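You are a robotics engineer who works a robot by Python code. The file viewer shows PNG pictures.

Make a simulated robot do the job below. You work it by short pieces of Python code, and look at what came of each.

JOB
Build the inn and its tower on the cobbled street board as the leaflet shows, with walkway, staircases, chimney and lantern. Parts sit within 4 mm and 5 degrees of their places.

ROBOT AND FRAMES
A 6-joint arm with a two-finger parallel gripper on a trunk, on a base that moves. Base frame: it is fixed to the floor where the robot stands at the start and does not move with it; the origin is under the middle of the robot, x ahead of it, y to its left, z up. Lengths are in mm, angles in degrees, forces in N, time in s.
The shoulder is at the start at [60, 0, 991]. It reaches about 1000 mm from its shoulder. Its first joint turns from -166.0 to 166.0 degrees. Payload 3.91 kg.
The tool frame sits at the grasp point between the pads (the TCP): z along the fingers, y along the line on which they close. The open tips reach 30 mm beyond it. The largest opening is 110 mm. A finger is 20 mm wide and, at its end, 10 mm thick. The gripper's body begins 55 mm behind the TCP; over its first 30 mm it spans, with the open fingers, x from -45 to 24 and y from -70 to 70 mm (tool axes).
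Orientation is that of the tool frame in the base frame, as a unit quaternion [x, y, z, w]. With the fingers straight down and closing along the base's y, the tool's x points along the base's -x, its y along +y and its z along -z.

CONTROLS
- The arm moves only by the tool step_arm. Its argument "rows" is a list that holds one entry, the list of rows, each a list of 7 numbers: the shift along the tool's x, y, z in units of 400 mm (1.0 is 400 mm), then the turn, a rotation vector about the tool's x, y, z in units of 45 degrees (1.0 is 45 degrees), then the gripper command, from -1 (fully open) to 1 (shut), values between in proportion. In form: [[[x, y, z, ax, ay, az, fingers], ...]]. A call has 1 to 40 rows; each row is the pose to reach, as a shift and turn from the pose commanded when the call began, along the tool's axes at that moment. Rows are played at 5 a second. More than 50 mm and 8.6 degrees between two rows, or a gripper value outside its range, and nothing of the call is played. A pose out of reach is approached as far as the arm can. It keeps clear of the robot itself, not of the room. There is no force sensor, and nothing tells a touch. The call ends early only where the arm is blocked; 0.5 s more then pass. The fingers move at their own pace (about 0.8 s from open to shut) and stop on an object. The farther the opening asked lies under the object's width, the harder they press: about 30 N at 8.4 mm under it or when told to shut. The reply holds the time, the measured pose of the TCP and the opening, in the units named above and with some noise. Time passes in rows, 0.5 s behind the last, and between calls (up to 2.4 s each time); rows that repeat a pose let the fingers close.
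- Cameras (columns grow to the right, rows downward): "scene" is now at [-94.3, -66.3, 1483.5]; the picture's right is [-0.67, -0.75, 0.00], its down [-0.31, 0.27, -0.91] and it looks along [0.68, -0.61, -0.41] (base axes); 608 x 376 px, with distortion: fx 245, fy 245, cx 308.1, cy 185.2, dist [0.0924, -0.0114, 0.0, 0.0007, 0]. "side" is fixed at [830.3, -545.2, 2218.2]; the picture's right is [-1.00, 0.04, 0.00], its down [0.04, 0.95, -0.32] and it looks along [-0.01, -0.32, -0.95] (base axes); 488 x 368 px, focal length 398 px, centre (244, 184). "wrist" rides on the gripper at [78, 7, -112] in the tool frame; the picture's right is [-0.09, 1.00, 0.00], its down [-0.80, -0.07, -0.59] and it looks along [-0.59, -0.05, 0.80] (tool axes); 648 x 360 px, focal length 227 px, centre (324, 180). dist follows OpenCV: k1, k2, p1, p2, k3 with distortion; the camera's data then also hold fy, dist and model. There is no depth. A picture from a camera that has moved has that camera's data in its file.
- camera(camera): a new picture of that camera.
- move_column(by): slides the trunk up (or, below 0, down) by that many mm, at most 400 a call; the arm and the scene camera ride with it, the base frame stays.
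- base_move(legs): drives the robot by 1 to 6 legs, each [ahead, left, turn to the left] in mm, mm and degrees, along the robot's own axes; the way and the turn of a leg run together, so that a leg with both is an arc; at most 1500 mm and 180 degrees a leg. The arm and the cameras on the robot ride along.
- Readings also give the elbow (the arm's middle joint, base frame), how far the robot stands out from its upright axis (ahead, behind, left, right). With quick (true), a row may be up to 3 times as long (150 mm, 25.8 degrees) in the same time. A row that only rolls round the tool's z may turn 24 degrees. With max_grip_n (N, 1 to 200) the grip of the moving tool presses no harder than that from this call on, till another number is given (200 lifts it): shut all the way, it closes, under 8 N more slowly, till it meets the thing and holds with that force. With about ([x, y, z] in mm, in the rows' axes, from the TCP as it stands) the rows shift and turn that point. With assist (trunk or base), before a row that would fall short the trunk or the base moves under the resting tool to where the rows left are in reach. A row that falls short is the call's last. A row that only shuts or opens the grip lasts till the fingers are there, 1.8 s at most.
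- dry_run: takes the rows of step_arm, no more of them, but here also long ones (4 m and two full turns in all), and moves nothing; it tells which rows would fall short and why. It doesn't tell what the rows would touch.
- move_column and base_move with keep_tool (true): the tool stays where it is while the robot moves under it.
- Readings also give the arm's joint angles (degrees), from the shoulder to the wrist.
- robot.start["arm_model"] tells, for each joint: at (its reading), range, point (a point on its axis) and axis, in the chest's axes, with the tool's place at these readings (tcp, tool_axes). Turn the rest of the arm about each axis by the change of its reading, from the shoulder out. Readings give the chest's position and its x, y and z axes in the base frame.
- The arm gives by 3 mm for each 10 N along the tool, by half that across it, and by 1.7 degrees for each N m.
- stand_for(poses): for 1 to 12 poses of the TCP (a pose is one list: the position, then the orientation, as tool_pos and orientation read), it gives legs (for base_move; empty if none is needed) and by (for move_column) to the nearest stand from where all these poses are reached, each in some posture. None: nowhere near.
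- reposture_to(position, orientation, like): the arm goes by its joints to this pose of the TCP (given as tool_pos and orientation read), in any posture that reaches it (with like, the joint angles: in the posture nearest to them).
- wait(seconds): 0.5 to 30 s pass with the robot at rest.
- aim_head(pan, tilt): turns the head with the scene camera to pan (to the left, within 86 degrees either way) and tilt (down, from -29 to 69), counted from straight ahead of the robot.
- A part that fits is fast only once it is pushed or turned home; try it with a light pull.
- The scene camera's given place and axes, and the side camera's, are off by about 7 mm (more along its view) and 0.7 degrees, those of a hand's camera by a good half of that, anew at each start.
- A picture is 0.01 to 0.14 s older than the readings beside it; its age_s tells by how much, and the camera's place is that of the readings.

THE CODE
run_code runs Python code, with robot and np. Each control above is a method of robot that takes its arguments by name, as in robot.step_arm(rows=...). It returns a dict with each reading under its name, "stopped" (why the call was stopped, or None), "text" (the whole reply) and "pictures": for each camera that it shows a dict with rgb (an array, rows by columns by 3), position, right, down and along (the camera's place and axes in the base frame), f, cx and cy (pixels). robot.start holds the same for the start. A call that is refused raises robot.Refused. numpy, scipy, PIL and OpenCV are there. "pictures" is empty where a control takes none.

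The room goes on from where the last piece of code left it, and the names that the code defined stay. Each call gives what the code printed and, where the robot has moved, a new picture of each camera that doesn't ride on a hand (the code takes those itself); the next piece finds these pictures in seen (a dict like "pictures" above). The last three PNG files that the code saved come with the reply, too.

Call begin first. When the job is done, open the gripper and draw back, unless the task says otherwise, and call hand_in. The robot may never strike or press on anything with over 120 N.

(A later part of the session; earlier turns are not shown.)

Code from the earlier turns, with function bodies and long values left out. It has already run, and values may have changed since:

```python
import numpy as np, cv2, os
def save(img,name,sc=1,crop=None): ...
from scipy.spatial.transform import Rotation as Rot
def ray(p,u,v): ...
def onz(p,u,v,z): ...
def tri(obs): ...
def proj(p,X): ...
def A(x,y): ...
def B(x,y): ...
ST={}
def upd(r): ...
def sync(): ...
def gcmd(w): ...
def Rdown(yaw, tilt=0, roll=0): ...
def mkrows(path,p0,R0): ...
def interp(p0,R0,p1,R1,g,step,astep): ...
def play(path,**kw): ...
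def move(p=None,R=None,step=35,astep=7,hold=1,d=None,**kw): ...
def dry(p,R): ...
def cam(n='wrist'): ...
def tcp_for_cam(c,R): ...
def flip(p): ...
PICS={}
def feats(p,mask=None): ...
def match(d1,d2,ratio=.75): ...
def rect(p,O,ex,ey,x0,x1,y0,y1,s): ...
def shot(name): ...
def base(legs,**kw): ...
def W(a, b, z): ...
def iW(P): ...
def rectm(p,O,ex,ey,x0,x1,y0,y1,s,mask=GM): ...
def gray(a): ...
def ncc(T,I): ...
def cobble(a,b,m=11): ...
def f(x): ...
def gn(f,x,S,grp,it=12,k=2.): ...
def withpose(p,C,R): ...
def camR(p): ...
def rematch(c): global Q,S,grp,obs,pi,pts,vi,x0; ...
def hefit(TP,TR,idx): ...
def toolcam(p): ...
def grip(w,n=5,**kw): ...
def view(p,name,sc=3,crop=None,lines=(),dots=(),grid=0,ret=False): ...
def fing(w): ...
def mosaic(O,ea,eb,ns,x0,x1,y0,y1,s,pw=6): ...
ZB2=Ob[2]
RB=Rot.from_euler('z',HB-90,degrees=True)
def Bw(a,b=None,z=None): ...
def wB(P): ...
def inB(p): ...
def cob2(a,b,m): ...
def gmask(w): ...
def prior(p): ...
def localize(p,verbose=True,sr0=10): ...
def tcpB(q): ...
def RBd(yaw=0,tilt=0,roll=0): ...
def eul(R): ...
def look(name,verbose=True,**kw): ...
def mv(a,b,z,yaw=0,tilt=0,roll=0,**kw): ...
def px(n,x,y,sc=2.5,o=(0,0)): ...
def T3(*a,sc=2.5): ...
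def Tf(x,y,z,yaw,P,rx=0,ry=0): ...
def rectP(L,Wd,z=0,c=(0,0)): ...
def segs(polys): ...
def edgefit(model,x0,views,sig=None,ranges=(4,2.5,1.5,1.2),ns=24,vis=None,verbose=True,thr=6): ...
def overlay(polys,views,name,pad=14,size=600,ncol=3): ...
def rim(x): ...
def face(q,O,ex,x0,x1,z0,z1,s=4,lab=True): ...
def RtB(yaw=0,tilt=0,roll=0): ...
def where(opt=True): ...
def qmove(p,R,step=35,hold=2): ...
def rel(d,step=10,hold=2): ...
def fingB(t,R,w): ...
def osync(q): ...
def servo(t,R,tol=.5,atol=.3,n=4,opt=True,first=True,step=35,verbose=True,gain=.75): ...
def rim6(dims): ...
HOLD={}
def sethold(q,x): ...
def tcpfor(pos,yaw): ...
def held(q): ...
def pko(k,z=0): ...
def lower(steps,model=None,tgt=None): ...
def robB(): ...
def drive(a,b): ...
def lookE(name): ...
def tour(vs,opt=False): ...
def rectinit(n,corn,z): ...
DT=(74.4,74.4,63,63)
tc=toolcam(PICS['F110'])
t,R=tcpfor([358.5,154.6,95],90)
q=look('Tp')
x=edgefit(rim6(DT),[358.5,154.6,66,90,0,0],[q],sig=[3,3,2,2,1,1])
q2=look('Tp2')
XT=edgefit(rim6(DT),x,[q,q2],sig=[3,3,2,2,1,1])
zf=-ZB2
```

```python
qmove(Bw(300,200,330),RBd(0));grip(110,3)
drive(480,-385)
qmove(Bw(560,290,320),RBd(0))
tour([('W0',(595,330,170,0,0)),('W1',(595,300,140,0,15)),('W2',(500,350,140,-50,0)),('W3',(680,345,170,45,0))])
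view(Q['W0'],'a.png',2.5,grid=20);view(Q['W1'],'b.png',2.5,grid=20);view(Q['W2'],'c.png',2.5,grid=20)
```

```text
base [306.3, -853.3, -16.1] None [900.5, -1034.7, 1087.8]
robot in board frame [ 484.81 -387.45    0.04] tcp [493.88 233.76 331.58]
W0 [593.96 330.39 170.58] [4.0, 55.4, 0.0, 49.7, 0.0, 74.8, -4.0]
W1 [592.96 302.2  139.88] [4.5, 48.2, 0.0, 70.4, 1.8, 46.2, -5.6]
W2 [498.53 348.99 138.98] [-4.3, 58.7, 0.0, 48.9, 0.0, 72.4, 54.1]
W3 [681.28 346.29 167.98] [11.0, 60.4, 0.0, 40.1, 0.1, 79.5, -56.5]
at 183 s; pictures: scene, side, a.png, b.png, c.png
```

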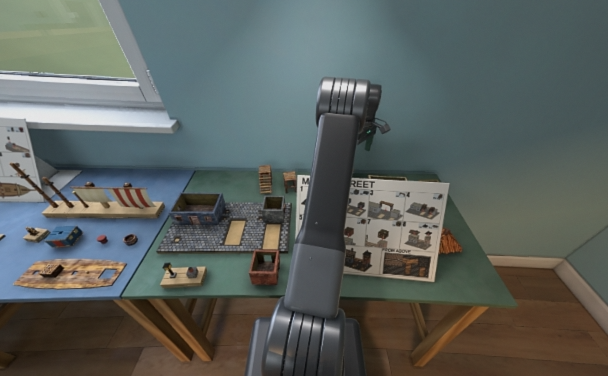

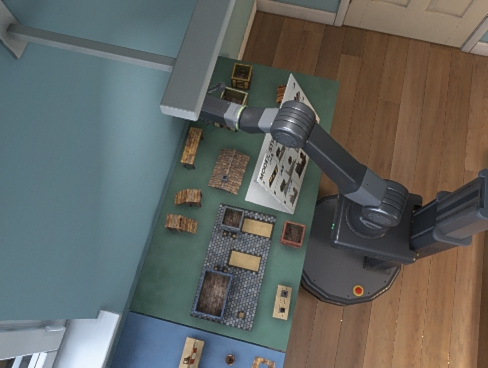

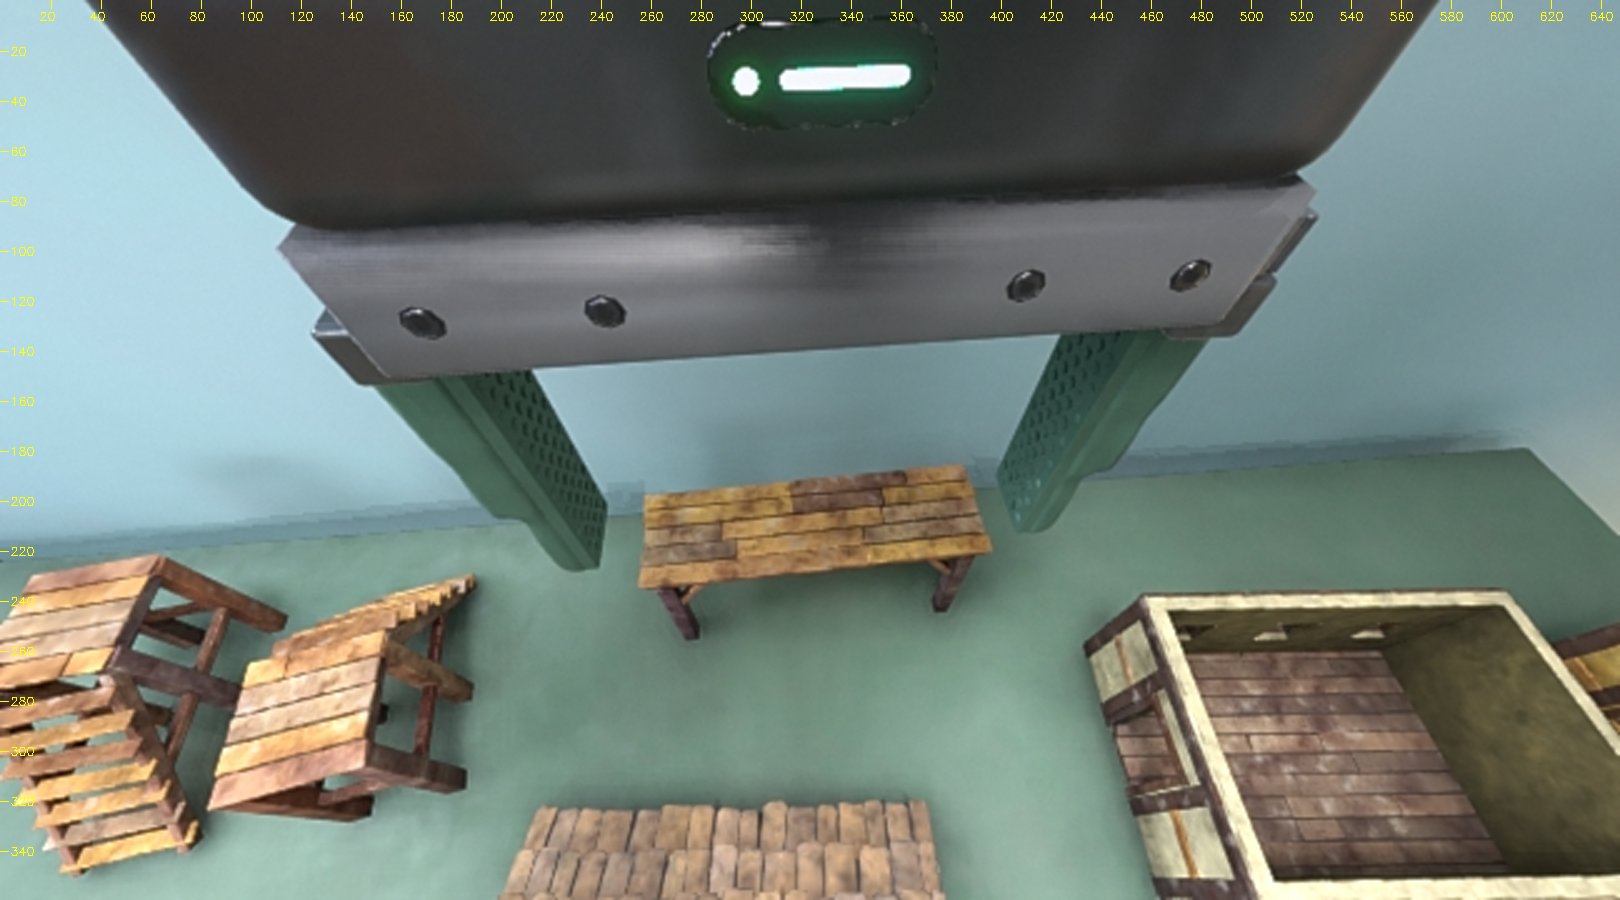

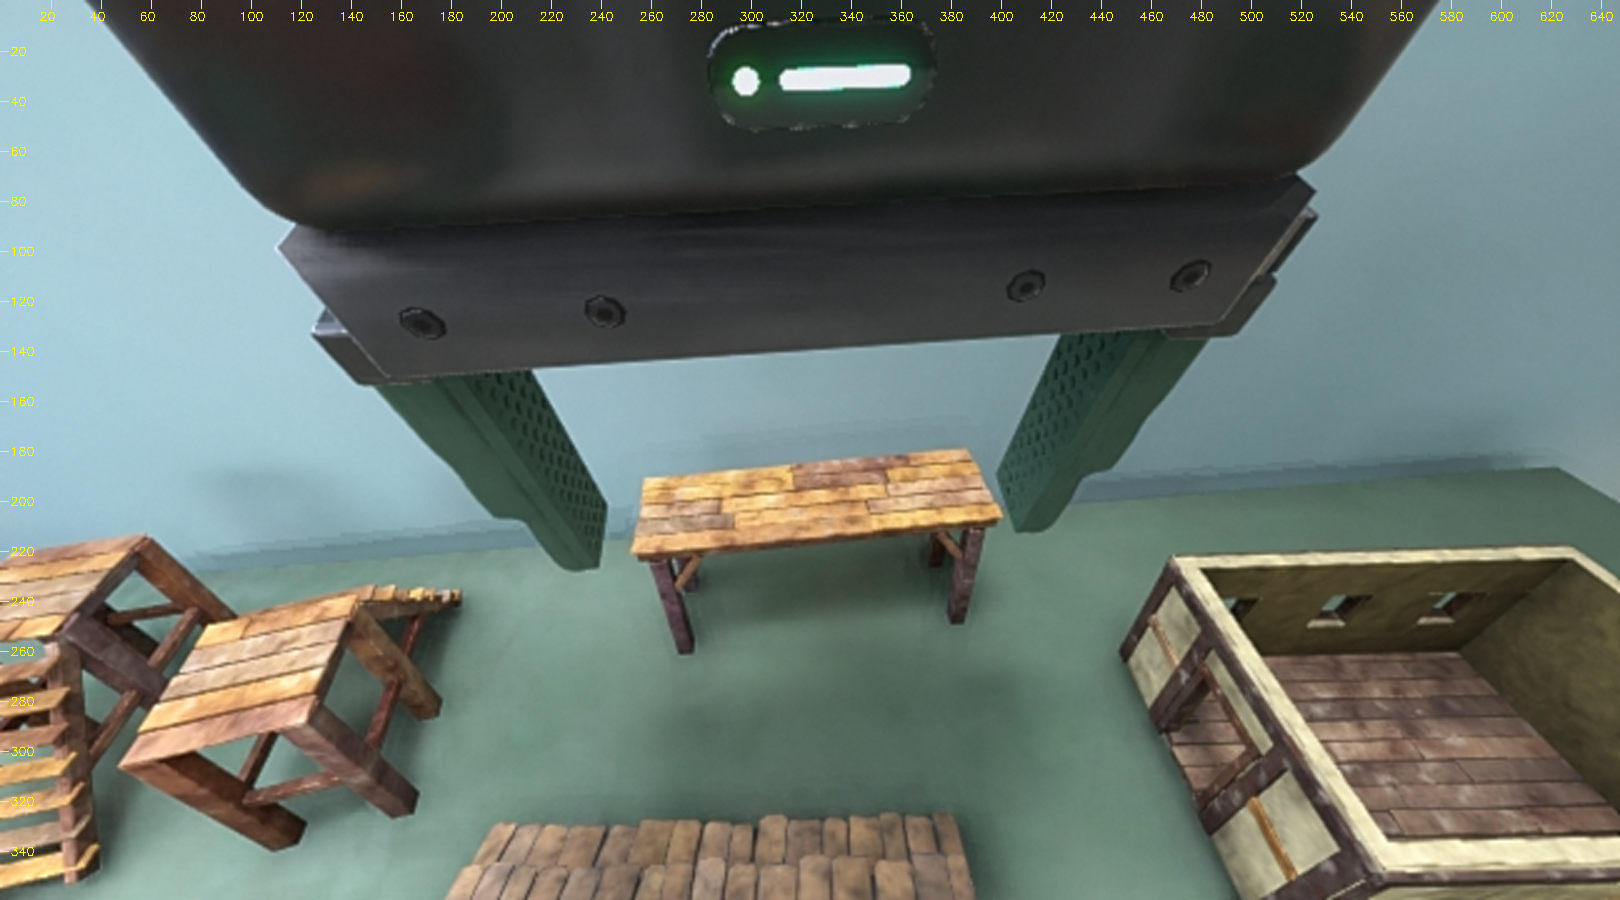

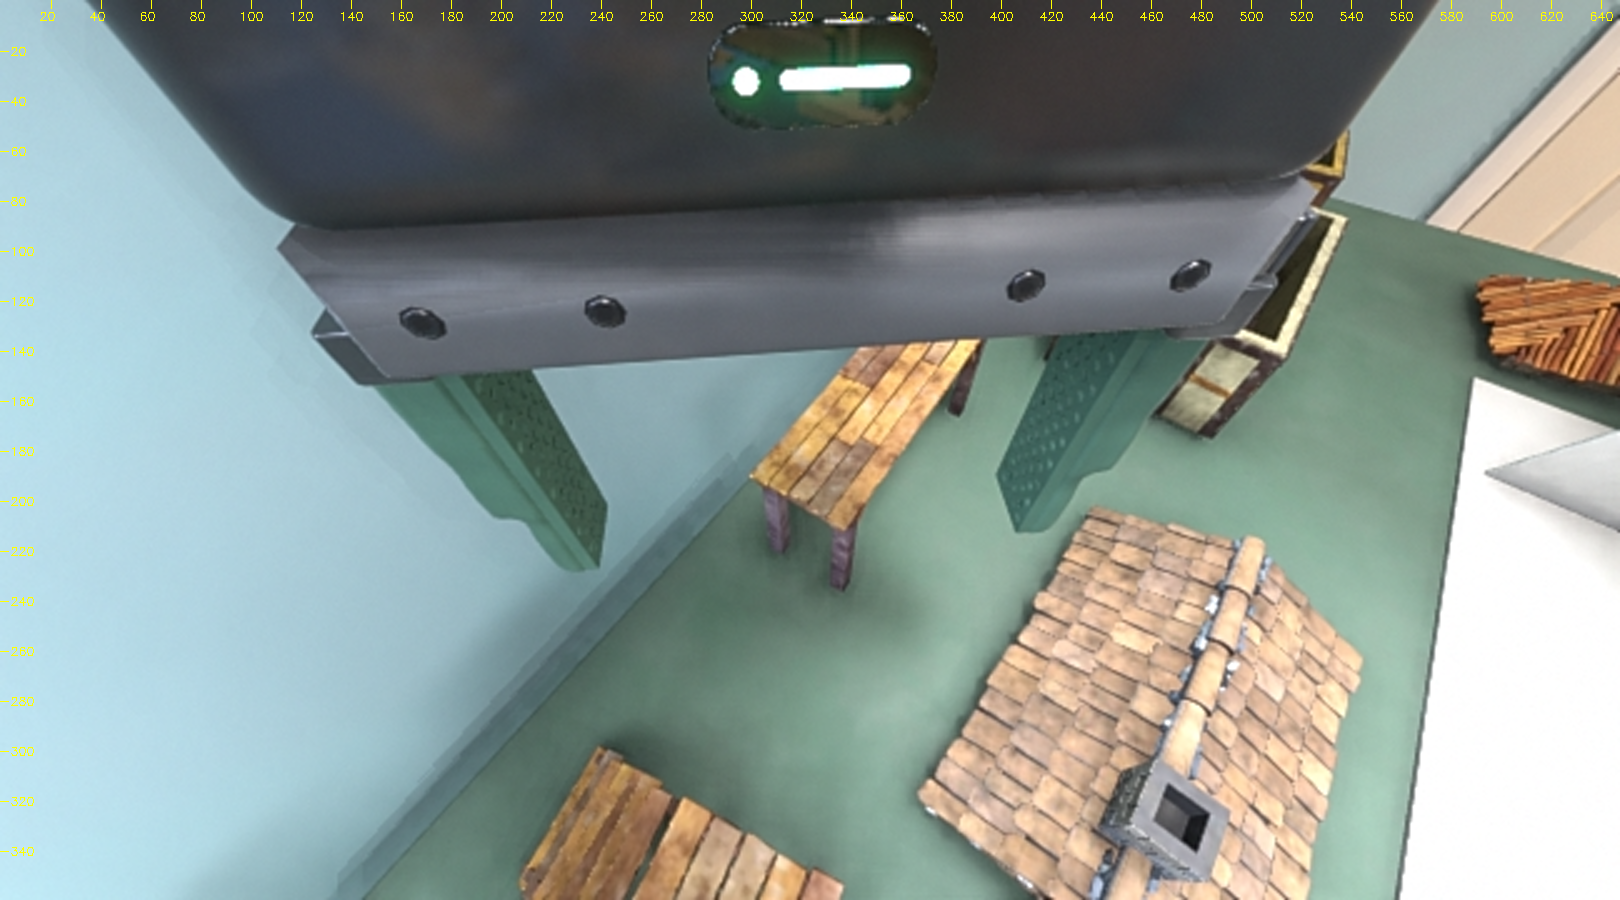

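```python
T3(('W0',639,586),('W1',631,553),('W2',847,529));T3(('W0',645,494),('W1',644,478),('W2',750,477));T3(('W0',992,549),('W1',1002,516))
def deck(x): return [Tf(*x[:4],rectP(x[4],x[5]))]
i0=rectinit('W0',[(639,586),(992,549),(963,464),(645,494)],55);print(np.array(i0))
vs=[Q[n] for n in('W0','W1','W2','W3')]
xw=edgefit(deck,i0,vs,ranges=(2.5,1.5,1.2))
def wlegs(x,s=7,zb=-69,la=65.6,lb=18):
    L=[]
    for sa in(-1,1):
        for sb in(-1,1): L.append(Tf(*x[:4],rectP(s,s,zb,(sa*la,sb*lb)),*(x[4:6] if len(x)==6 and abs(x[4])<20 else (0,0))))
    return L
overlay(deck(xw)+wlegs(xw,zb=-14-xw[2]),vs,'a.png',size=900,ncol=2,pad=6)
```

```text
[525.93 350.97  59.96] [0.5, 0.6, 0.3]
[524.25 396.3   58.59] [0.5, 0.4, 0.2]
[674.78 355.43  57.55] [0.4, 0.4]
[599.63 377.88  55.     1.05 151.93  45.53]
fit [599.69 376.81  56.3    1.33 150.84  45.94] n [94, 84, 30, 83] med px 0.25
W0 origin [249 179] scale 5.5
W1 origin [246 173] scale 5.5
W2 origin [292 106] scale 6.5
W3 origin [226 140] scale 6.5
at 183 s; pictures: a.png
```

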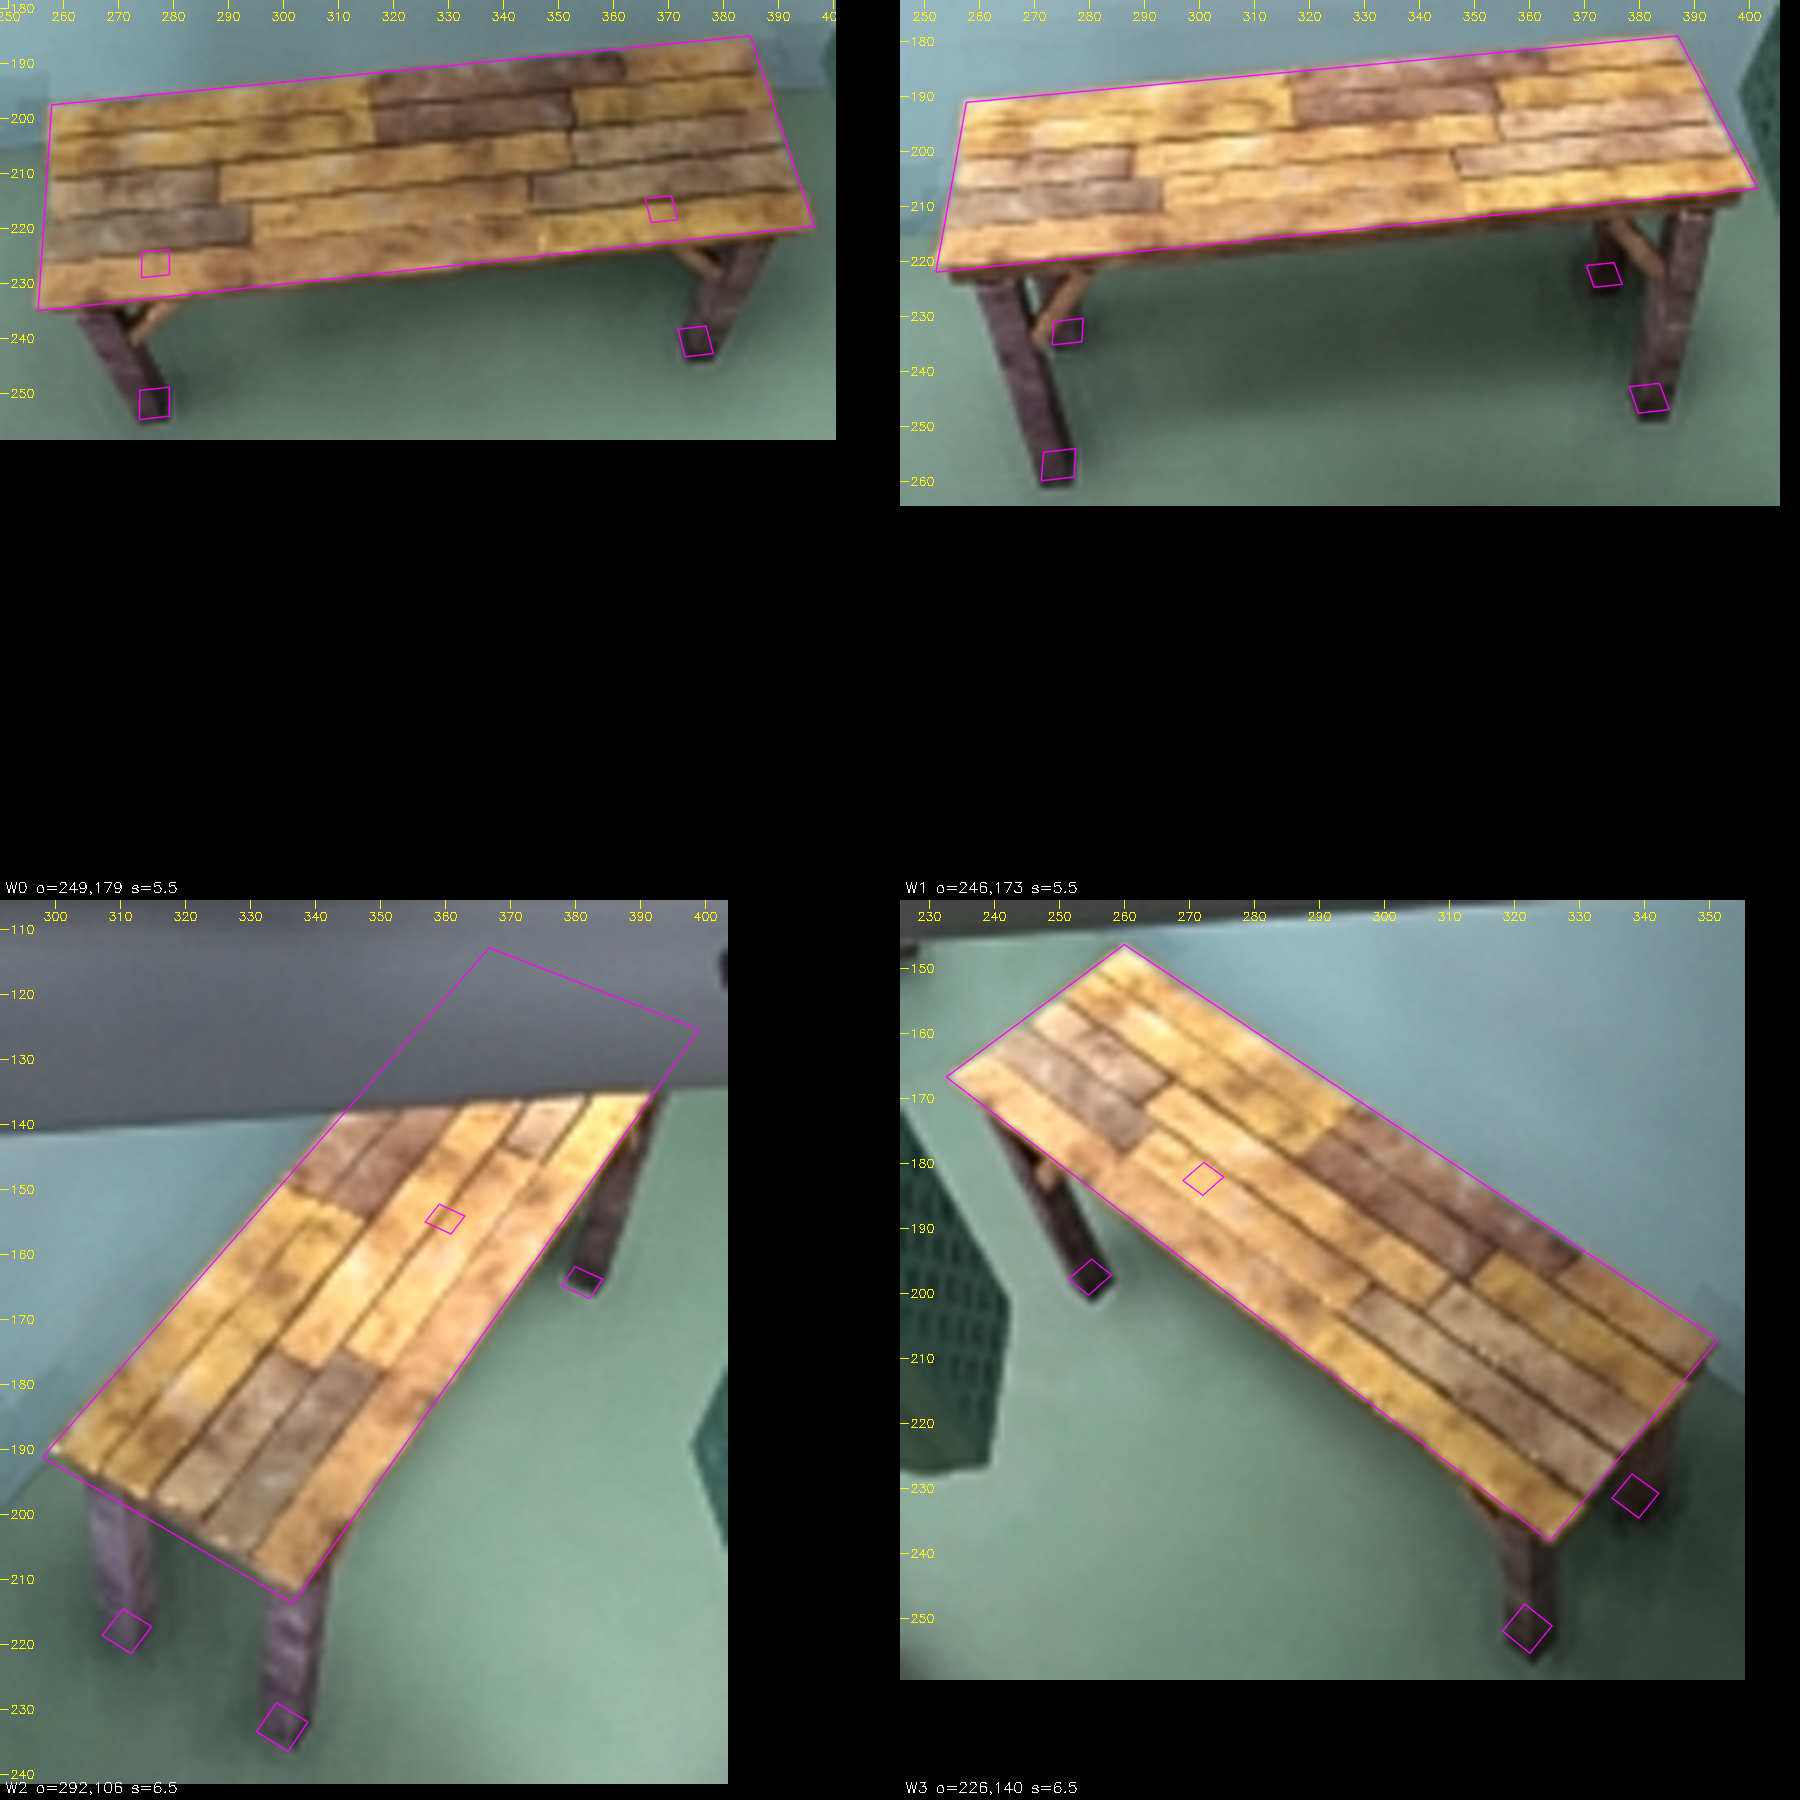

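```python
DW=(151,46)
def deck6(x): return [Tf(*x[:4],rectP(*DW),x[4],x[5])]
sync();qmove(Bw(600,340,170),RBd(-88.7));grip(64,4)
g=Tf(*xw[:4],[-15,0,0]);R=RtB(-90+xw[3])
q=servo([g[0],g[1]-4,105],R,opt=False,tol=1.2,n=2,step=20)
x=edgefit(deck6,[*xw[:4],0,0],[q],sig=[3,3,1,2,.2,.2],ranges=(3,1.5,1.2))
view(q,'a.png',2.5,lines=deck6(x)+wlegs(x,7.5,-71))
```

```text
servo0 e [ 0.56 -0.89 -1.38] [-0.   -0.    0.14] enc
  servo1 e [ 0.22 -0.05 -1.18] [-0.   -0.    0.14] enc
fit [601.27 377.1   56.73   1.42   0.    -1.24] n [62] med px 0.18
at 192 s; pictures: scene, side, a.png
```

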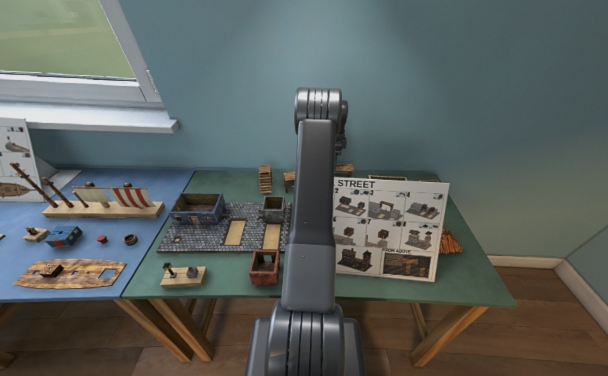

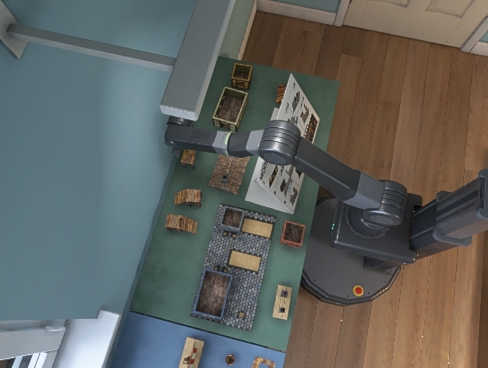

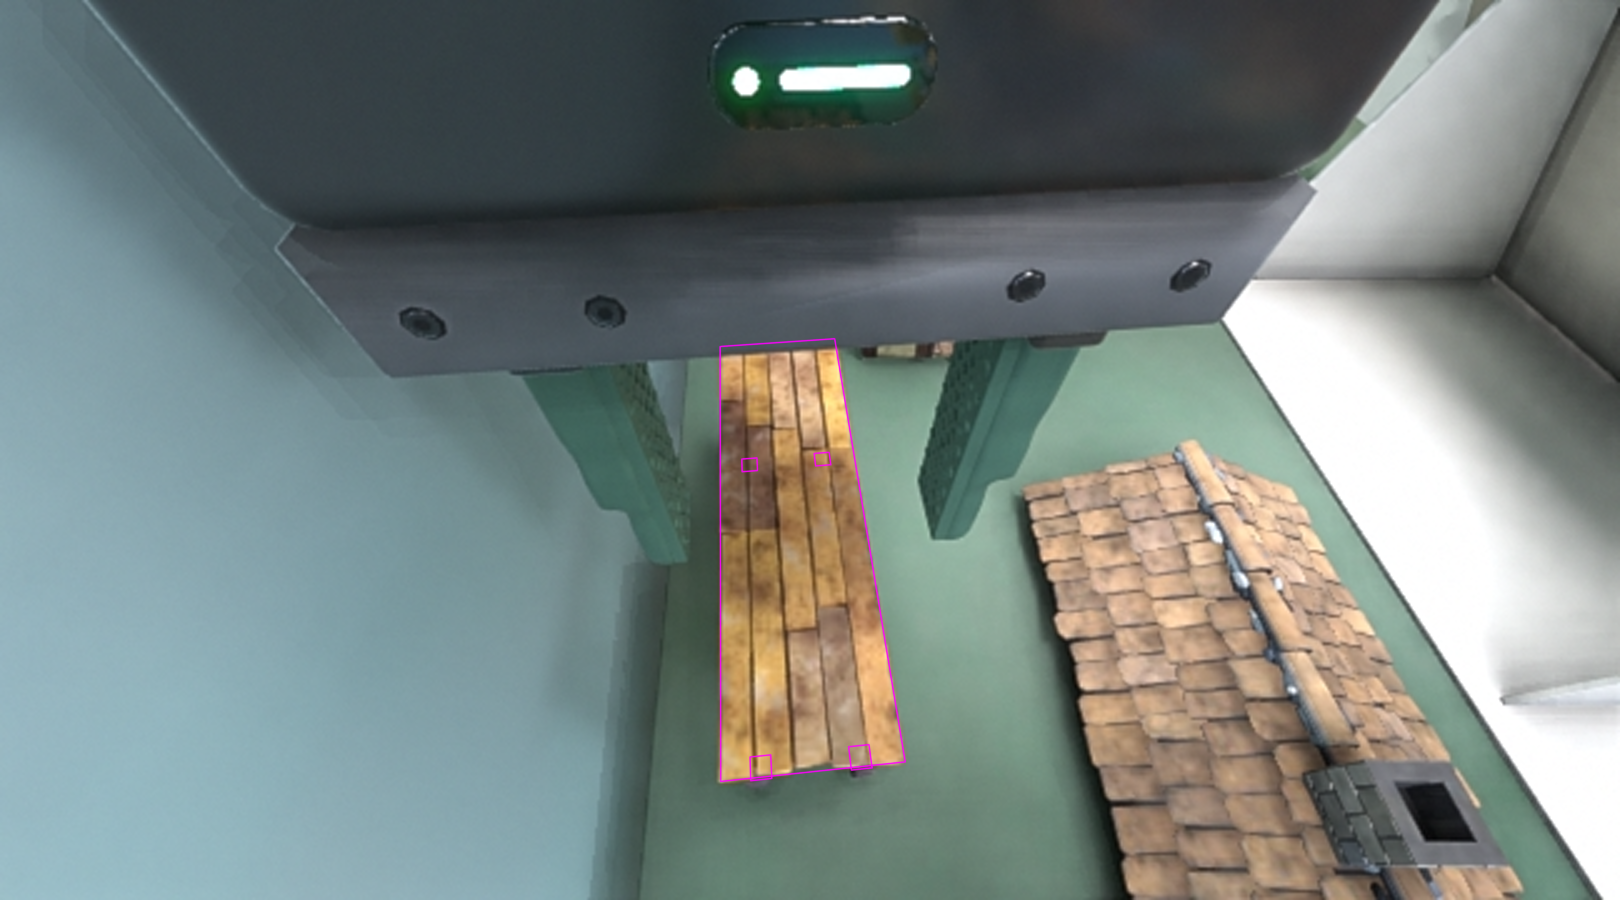

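```python
x=edgefit(deck6,[*xw[:4],0,0],[q],sig=[3,3,.5,2,.01,.01],ranges=(3,1.5,1.2))
g=Tf(*x[:4],[-22,0,0]);R=RtB(-90+x[3])
q=servo([g[0],g[1],100],R,opt=False,tol=1.2,n=1,step=10)
q=servo([g[0],g[1],70],R,opt=False,tol=1,n=2,step=10);Q['Wpre']=q
x=edgefit(deck6,x,[q],sig=[3,3,.5,2,.01,.01],ranges=(3,1.5,1.2));sethold(q,x)
view(q,'a.png',5,(230,130,430,330),lines=deck6(x)+wlegs(x,7.5,-71))
```

```text
fit [601.16 377.04  56.36   1.37   0.    -0.  ] n [63] med px 0.26
  servo0 e [-0.69  0.96  0.62] [-0.   -0.    0.19] enc
  servo0 e [ 2.22  0.97 -2.68] [ 0.23  0.12 -0.22] enc
  servo2 e [-0.32  0.03 -0.28] [-0.39 -0.14 -0.22] enc
fit [601.27 376.56  56.22   0.87   0.    -0.  ] n [43] med px 0.13
hold [-21.82  -0.62  14.  ] [ 179.61    0.14 -179.27]
at 195 s; pictures: scene, side, a.png
```

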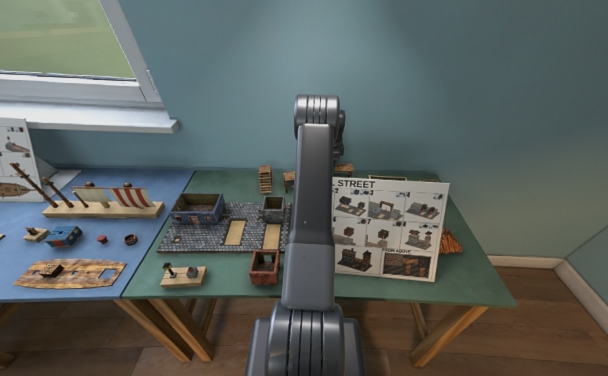

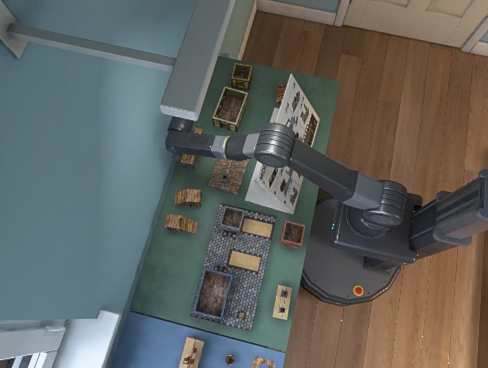

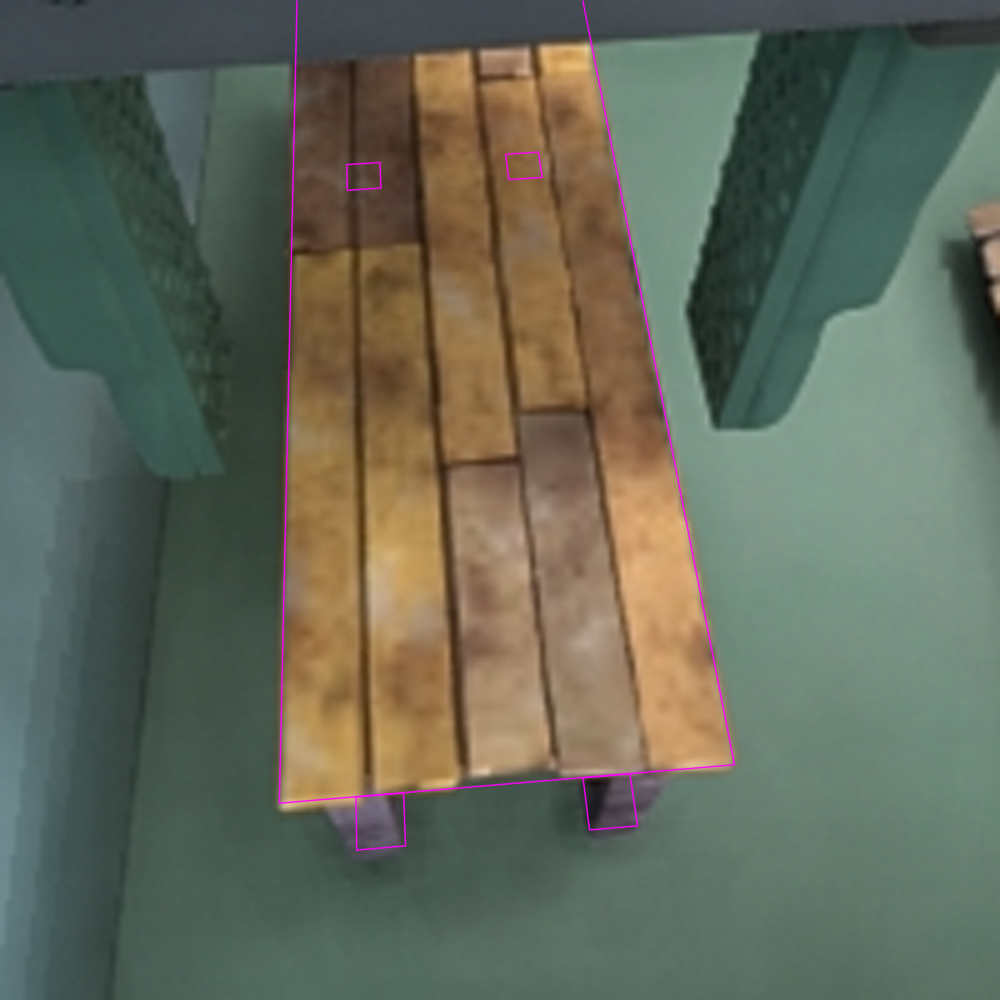

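```python
r=grip(0,7,max_grip_n=20);print(r['gripper_width'])
q=where(False);Q['Wg']=q
sync();rel([0,-15,60],step=10);q=where(False);Q['Wh']=q;print(ST['w'])
x=edgefit(deck6,held(q),[q],sig=[1,3,1,2,.05,.05],ranges=(3,1.5,1.2));sethold(q,x)
a=view(Q['Wg'],None,4.5,(230,130,430,330),ret=True);b=view(q,None,4.5,(230,130,430,330),lines=deck6(x)+wlegs(x,7.5,-71),ret=True)
save(np.hstack([a,b]),'a.png')
view(q,'b.png',14,(285,275,375,315),grid=5)
```

```text
44.8
44.8
fit [599.69 360.49 115.37   1.58  -0.48  -0.07] n [31] med px 0.12
hold [-21.62  -0.14  12.99] [ 179.61    0.14 -179.99]
at 199 s; pictures: scene, side, a.png, b.png
```

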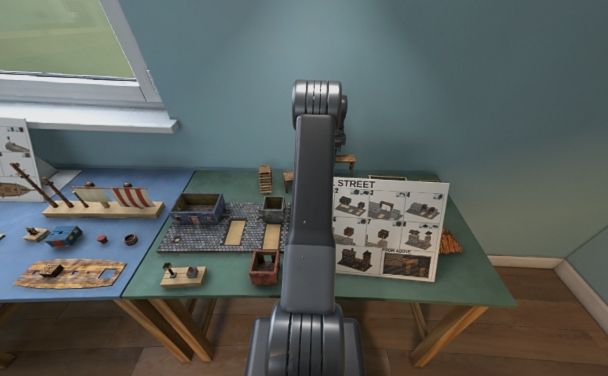

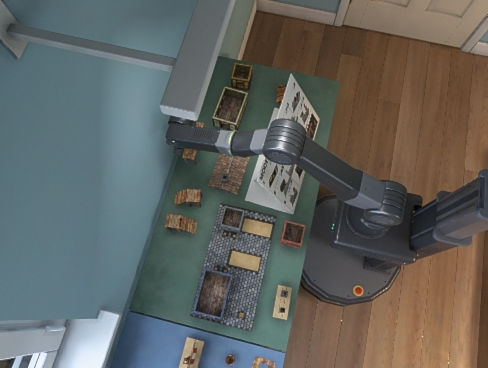

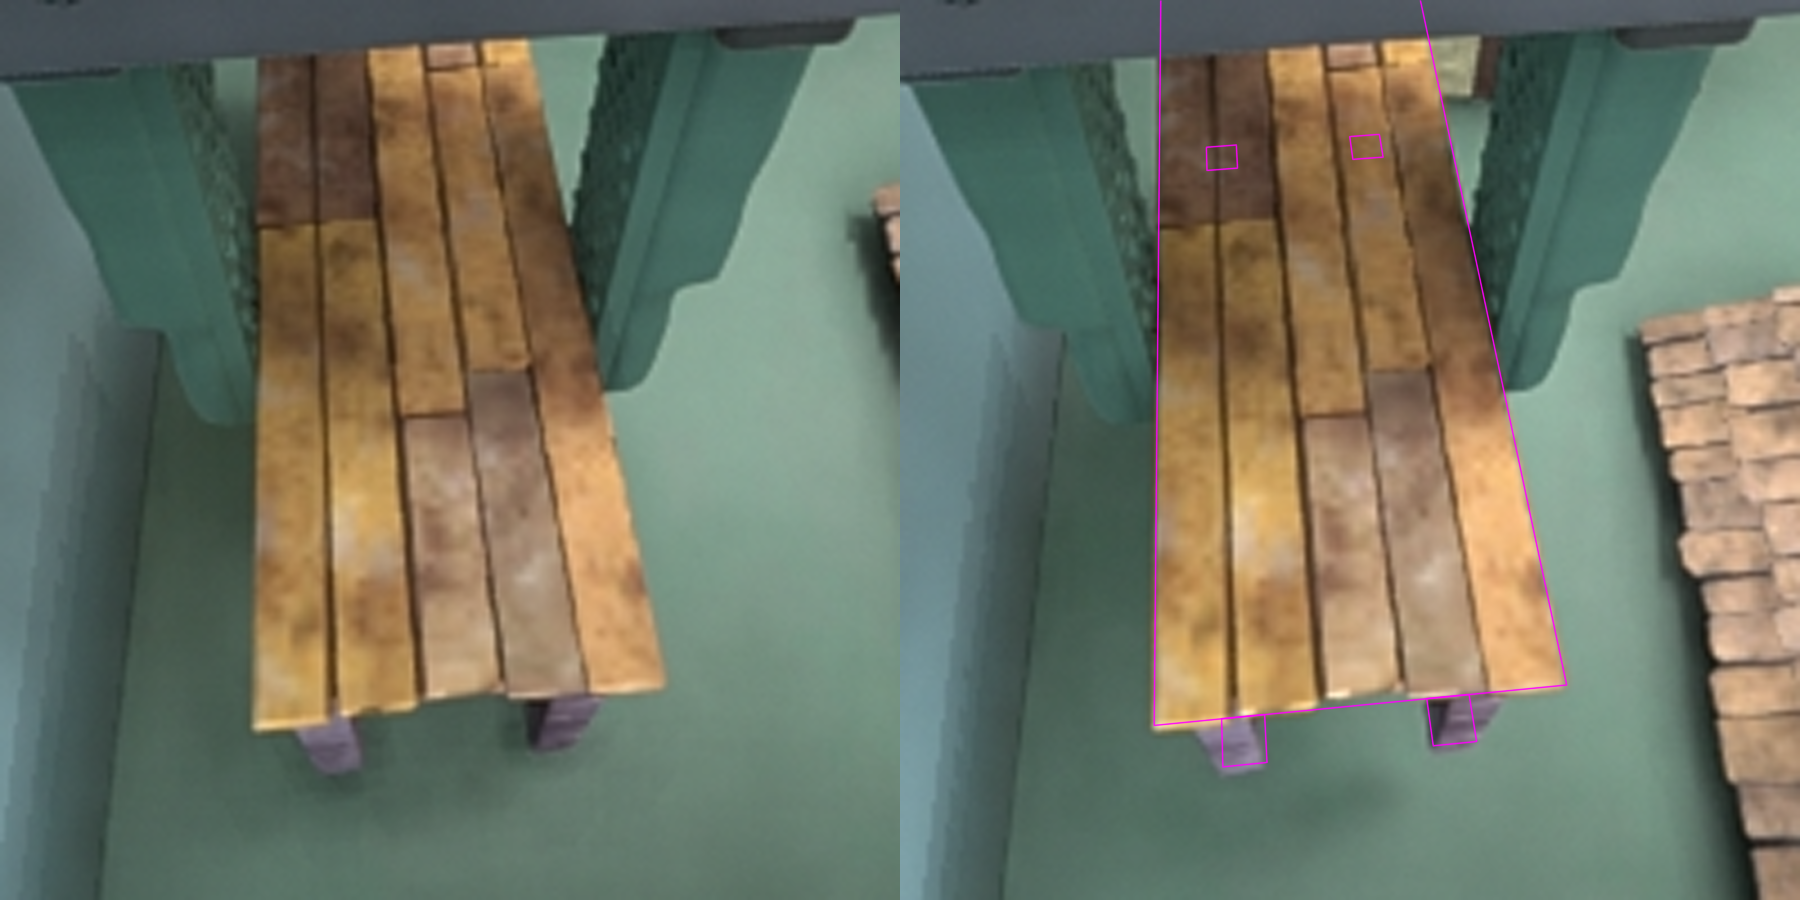

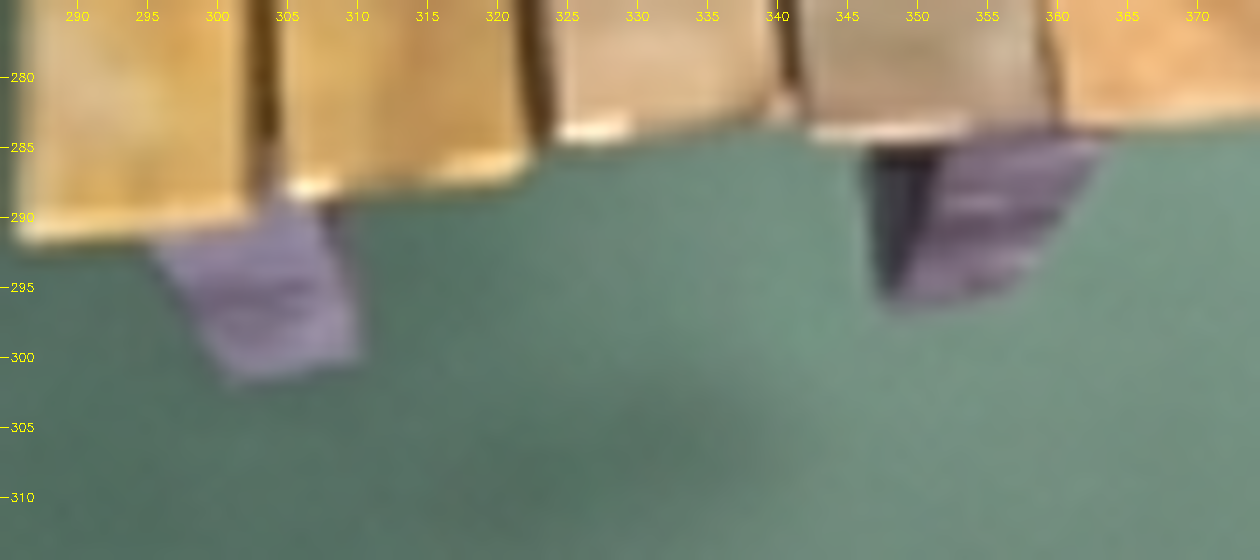

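```python
def partcam(q,x):
    Rp=Rot.from_euler('xyz',[x[4],x[5],x[3]],degrees=True) if len(x)==6 else Rot.from_euler('z',x[3],degrees=True)
    return withpose(q,Rp.inv().apply(q['position']-np.array(x[:3])),Rp.inv()*camR(q))
pc=partcam(q,x)
for zz in(-70,-71,-72):print(zz,[onz(pc,u,v,zz)[:2] for u,v in[(300.5,302),(310.2,300.9),(347.4,297),(356.6,295.8)]])
for xx in [x]:print(held(q))
```

```text
-70 [array([-70.86,  22.27]), array([-70.78,  14.92]), array([-70.67, -13.52]), array([-70.48, -20.64])]
-71 [array([-70.71,  22.36]), array([-70.63,  14.97]), array([-70.52, -13.61]), array([-70.33, -20.77])]
-72 [array([-70.57,  22.45]), array([-70.48,  15.03]), array([-70.37, -13.71]), array([-70.18, -20.91])]
[599.69 360.49 115.37   1.58  -0.48  -0.07]
at 199 s; pictures: none, as the robot has not moved
```

```python
HOLD['t']=HOLD['t']+HOLD['R'].apply([-1.25,0,0]);HOLD['R']=HOLD['R']*Rot.from_euler('x',.59,degrees=True);print(HOLD['t'],HOLD['R'].as_euler('xyz',degrees=True))
sync();t,R=tcpfor([590,340,190],0);qmove(Bw(t),RB*R,step=20)
t,R=tcpfor([260,300,190],0);qmove(Bw(t),RB*R,step=25)
t,R=tcpfor([242.6,154.45,160],0);qmove(Bw(t),RB*R,step=20)
q=servo(*tcpfor([242.6,154.45,150],0),step=10,n=3,tol=.7)
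holes=[(pko(k),(255,255,0)) for k in('w1','w2','w3','w4')]
view(q,'a.png',2.5,lines=deck6(held(q))+wlegs(held(q),7.3,-71)+holes)
```

```text
[-20.37  -0.14  12.99] [-179.8     0.14 -179.99]
  servo0 e [-0.17 -1.83 -0.63] [-0.16 -0.06  0.2 ] opt
  servo1 e [-0.4  -0.29 -0.02] [-0.1  -0.03  0.2 ] opt
at 208 s; pictures: scene, side, a.png
```

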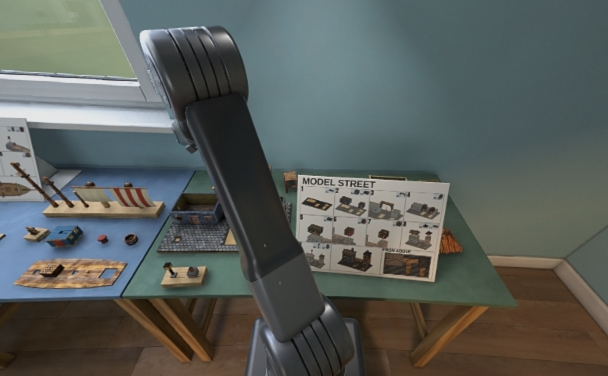

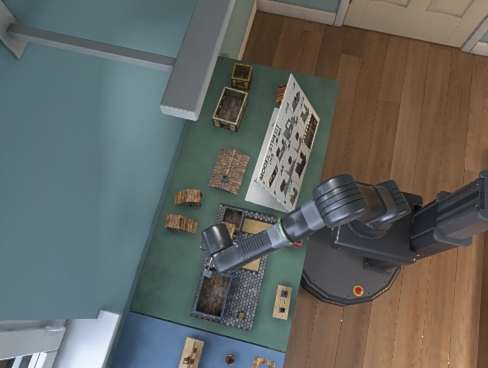

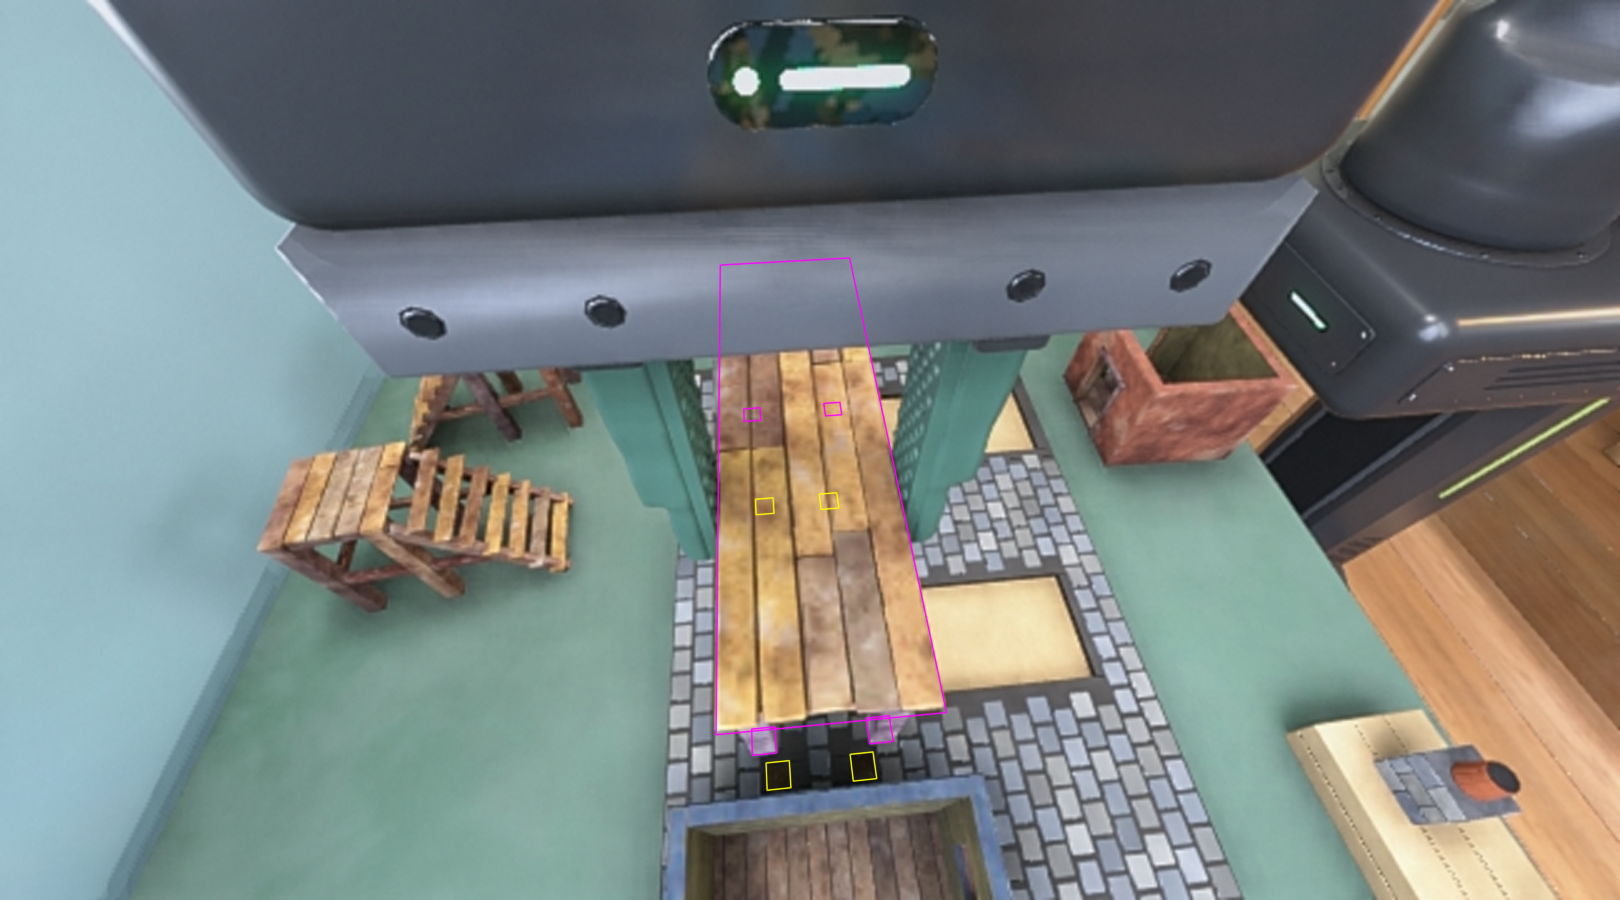

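```python
q=servo(*tcpfor([242.6,154.45,95],0),step=8,n=2,tol=.7)
a=view(q,None,4.5,(230,130,430,330),lines=wlegs(held(q),7.3,-71)+holes,ret=True)
q=servo(*tcpfor([242.6,154.45,74],0),step=6,n=6,tol=.4,atol=.25)
b=view(q,None,4.5,(230,130,430,330),lines=wlegs(held(q),7.3,-71)+holes,ret=True);save(np.hstack([a,b]),'a.png');print(held(q))
```

```text
servo0 e [-0.08  0.22  0.47] [-0.01  0.11 -0.3 ] opt
  servo1 e [-0.02 -0.13  0.58] [ 0.04  0.11 -0.3 ] opt
  servo0 e [-0.44 -0.95 -1.03] [ 0.2  -0.24  0.2 ] opt
  servo6 e [ 0.62 -0.07 -0.34] [-0.03  0.07 -0.33] opt
[242.   154.64  74.37   0.33   0.03  -0.07]
at 216 s; pictures: scene, side, a.png
```

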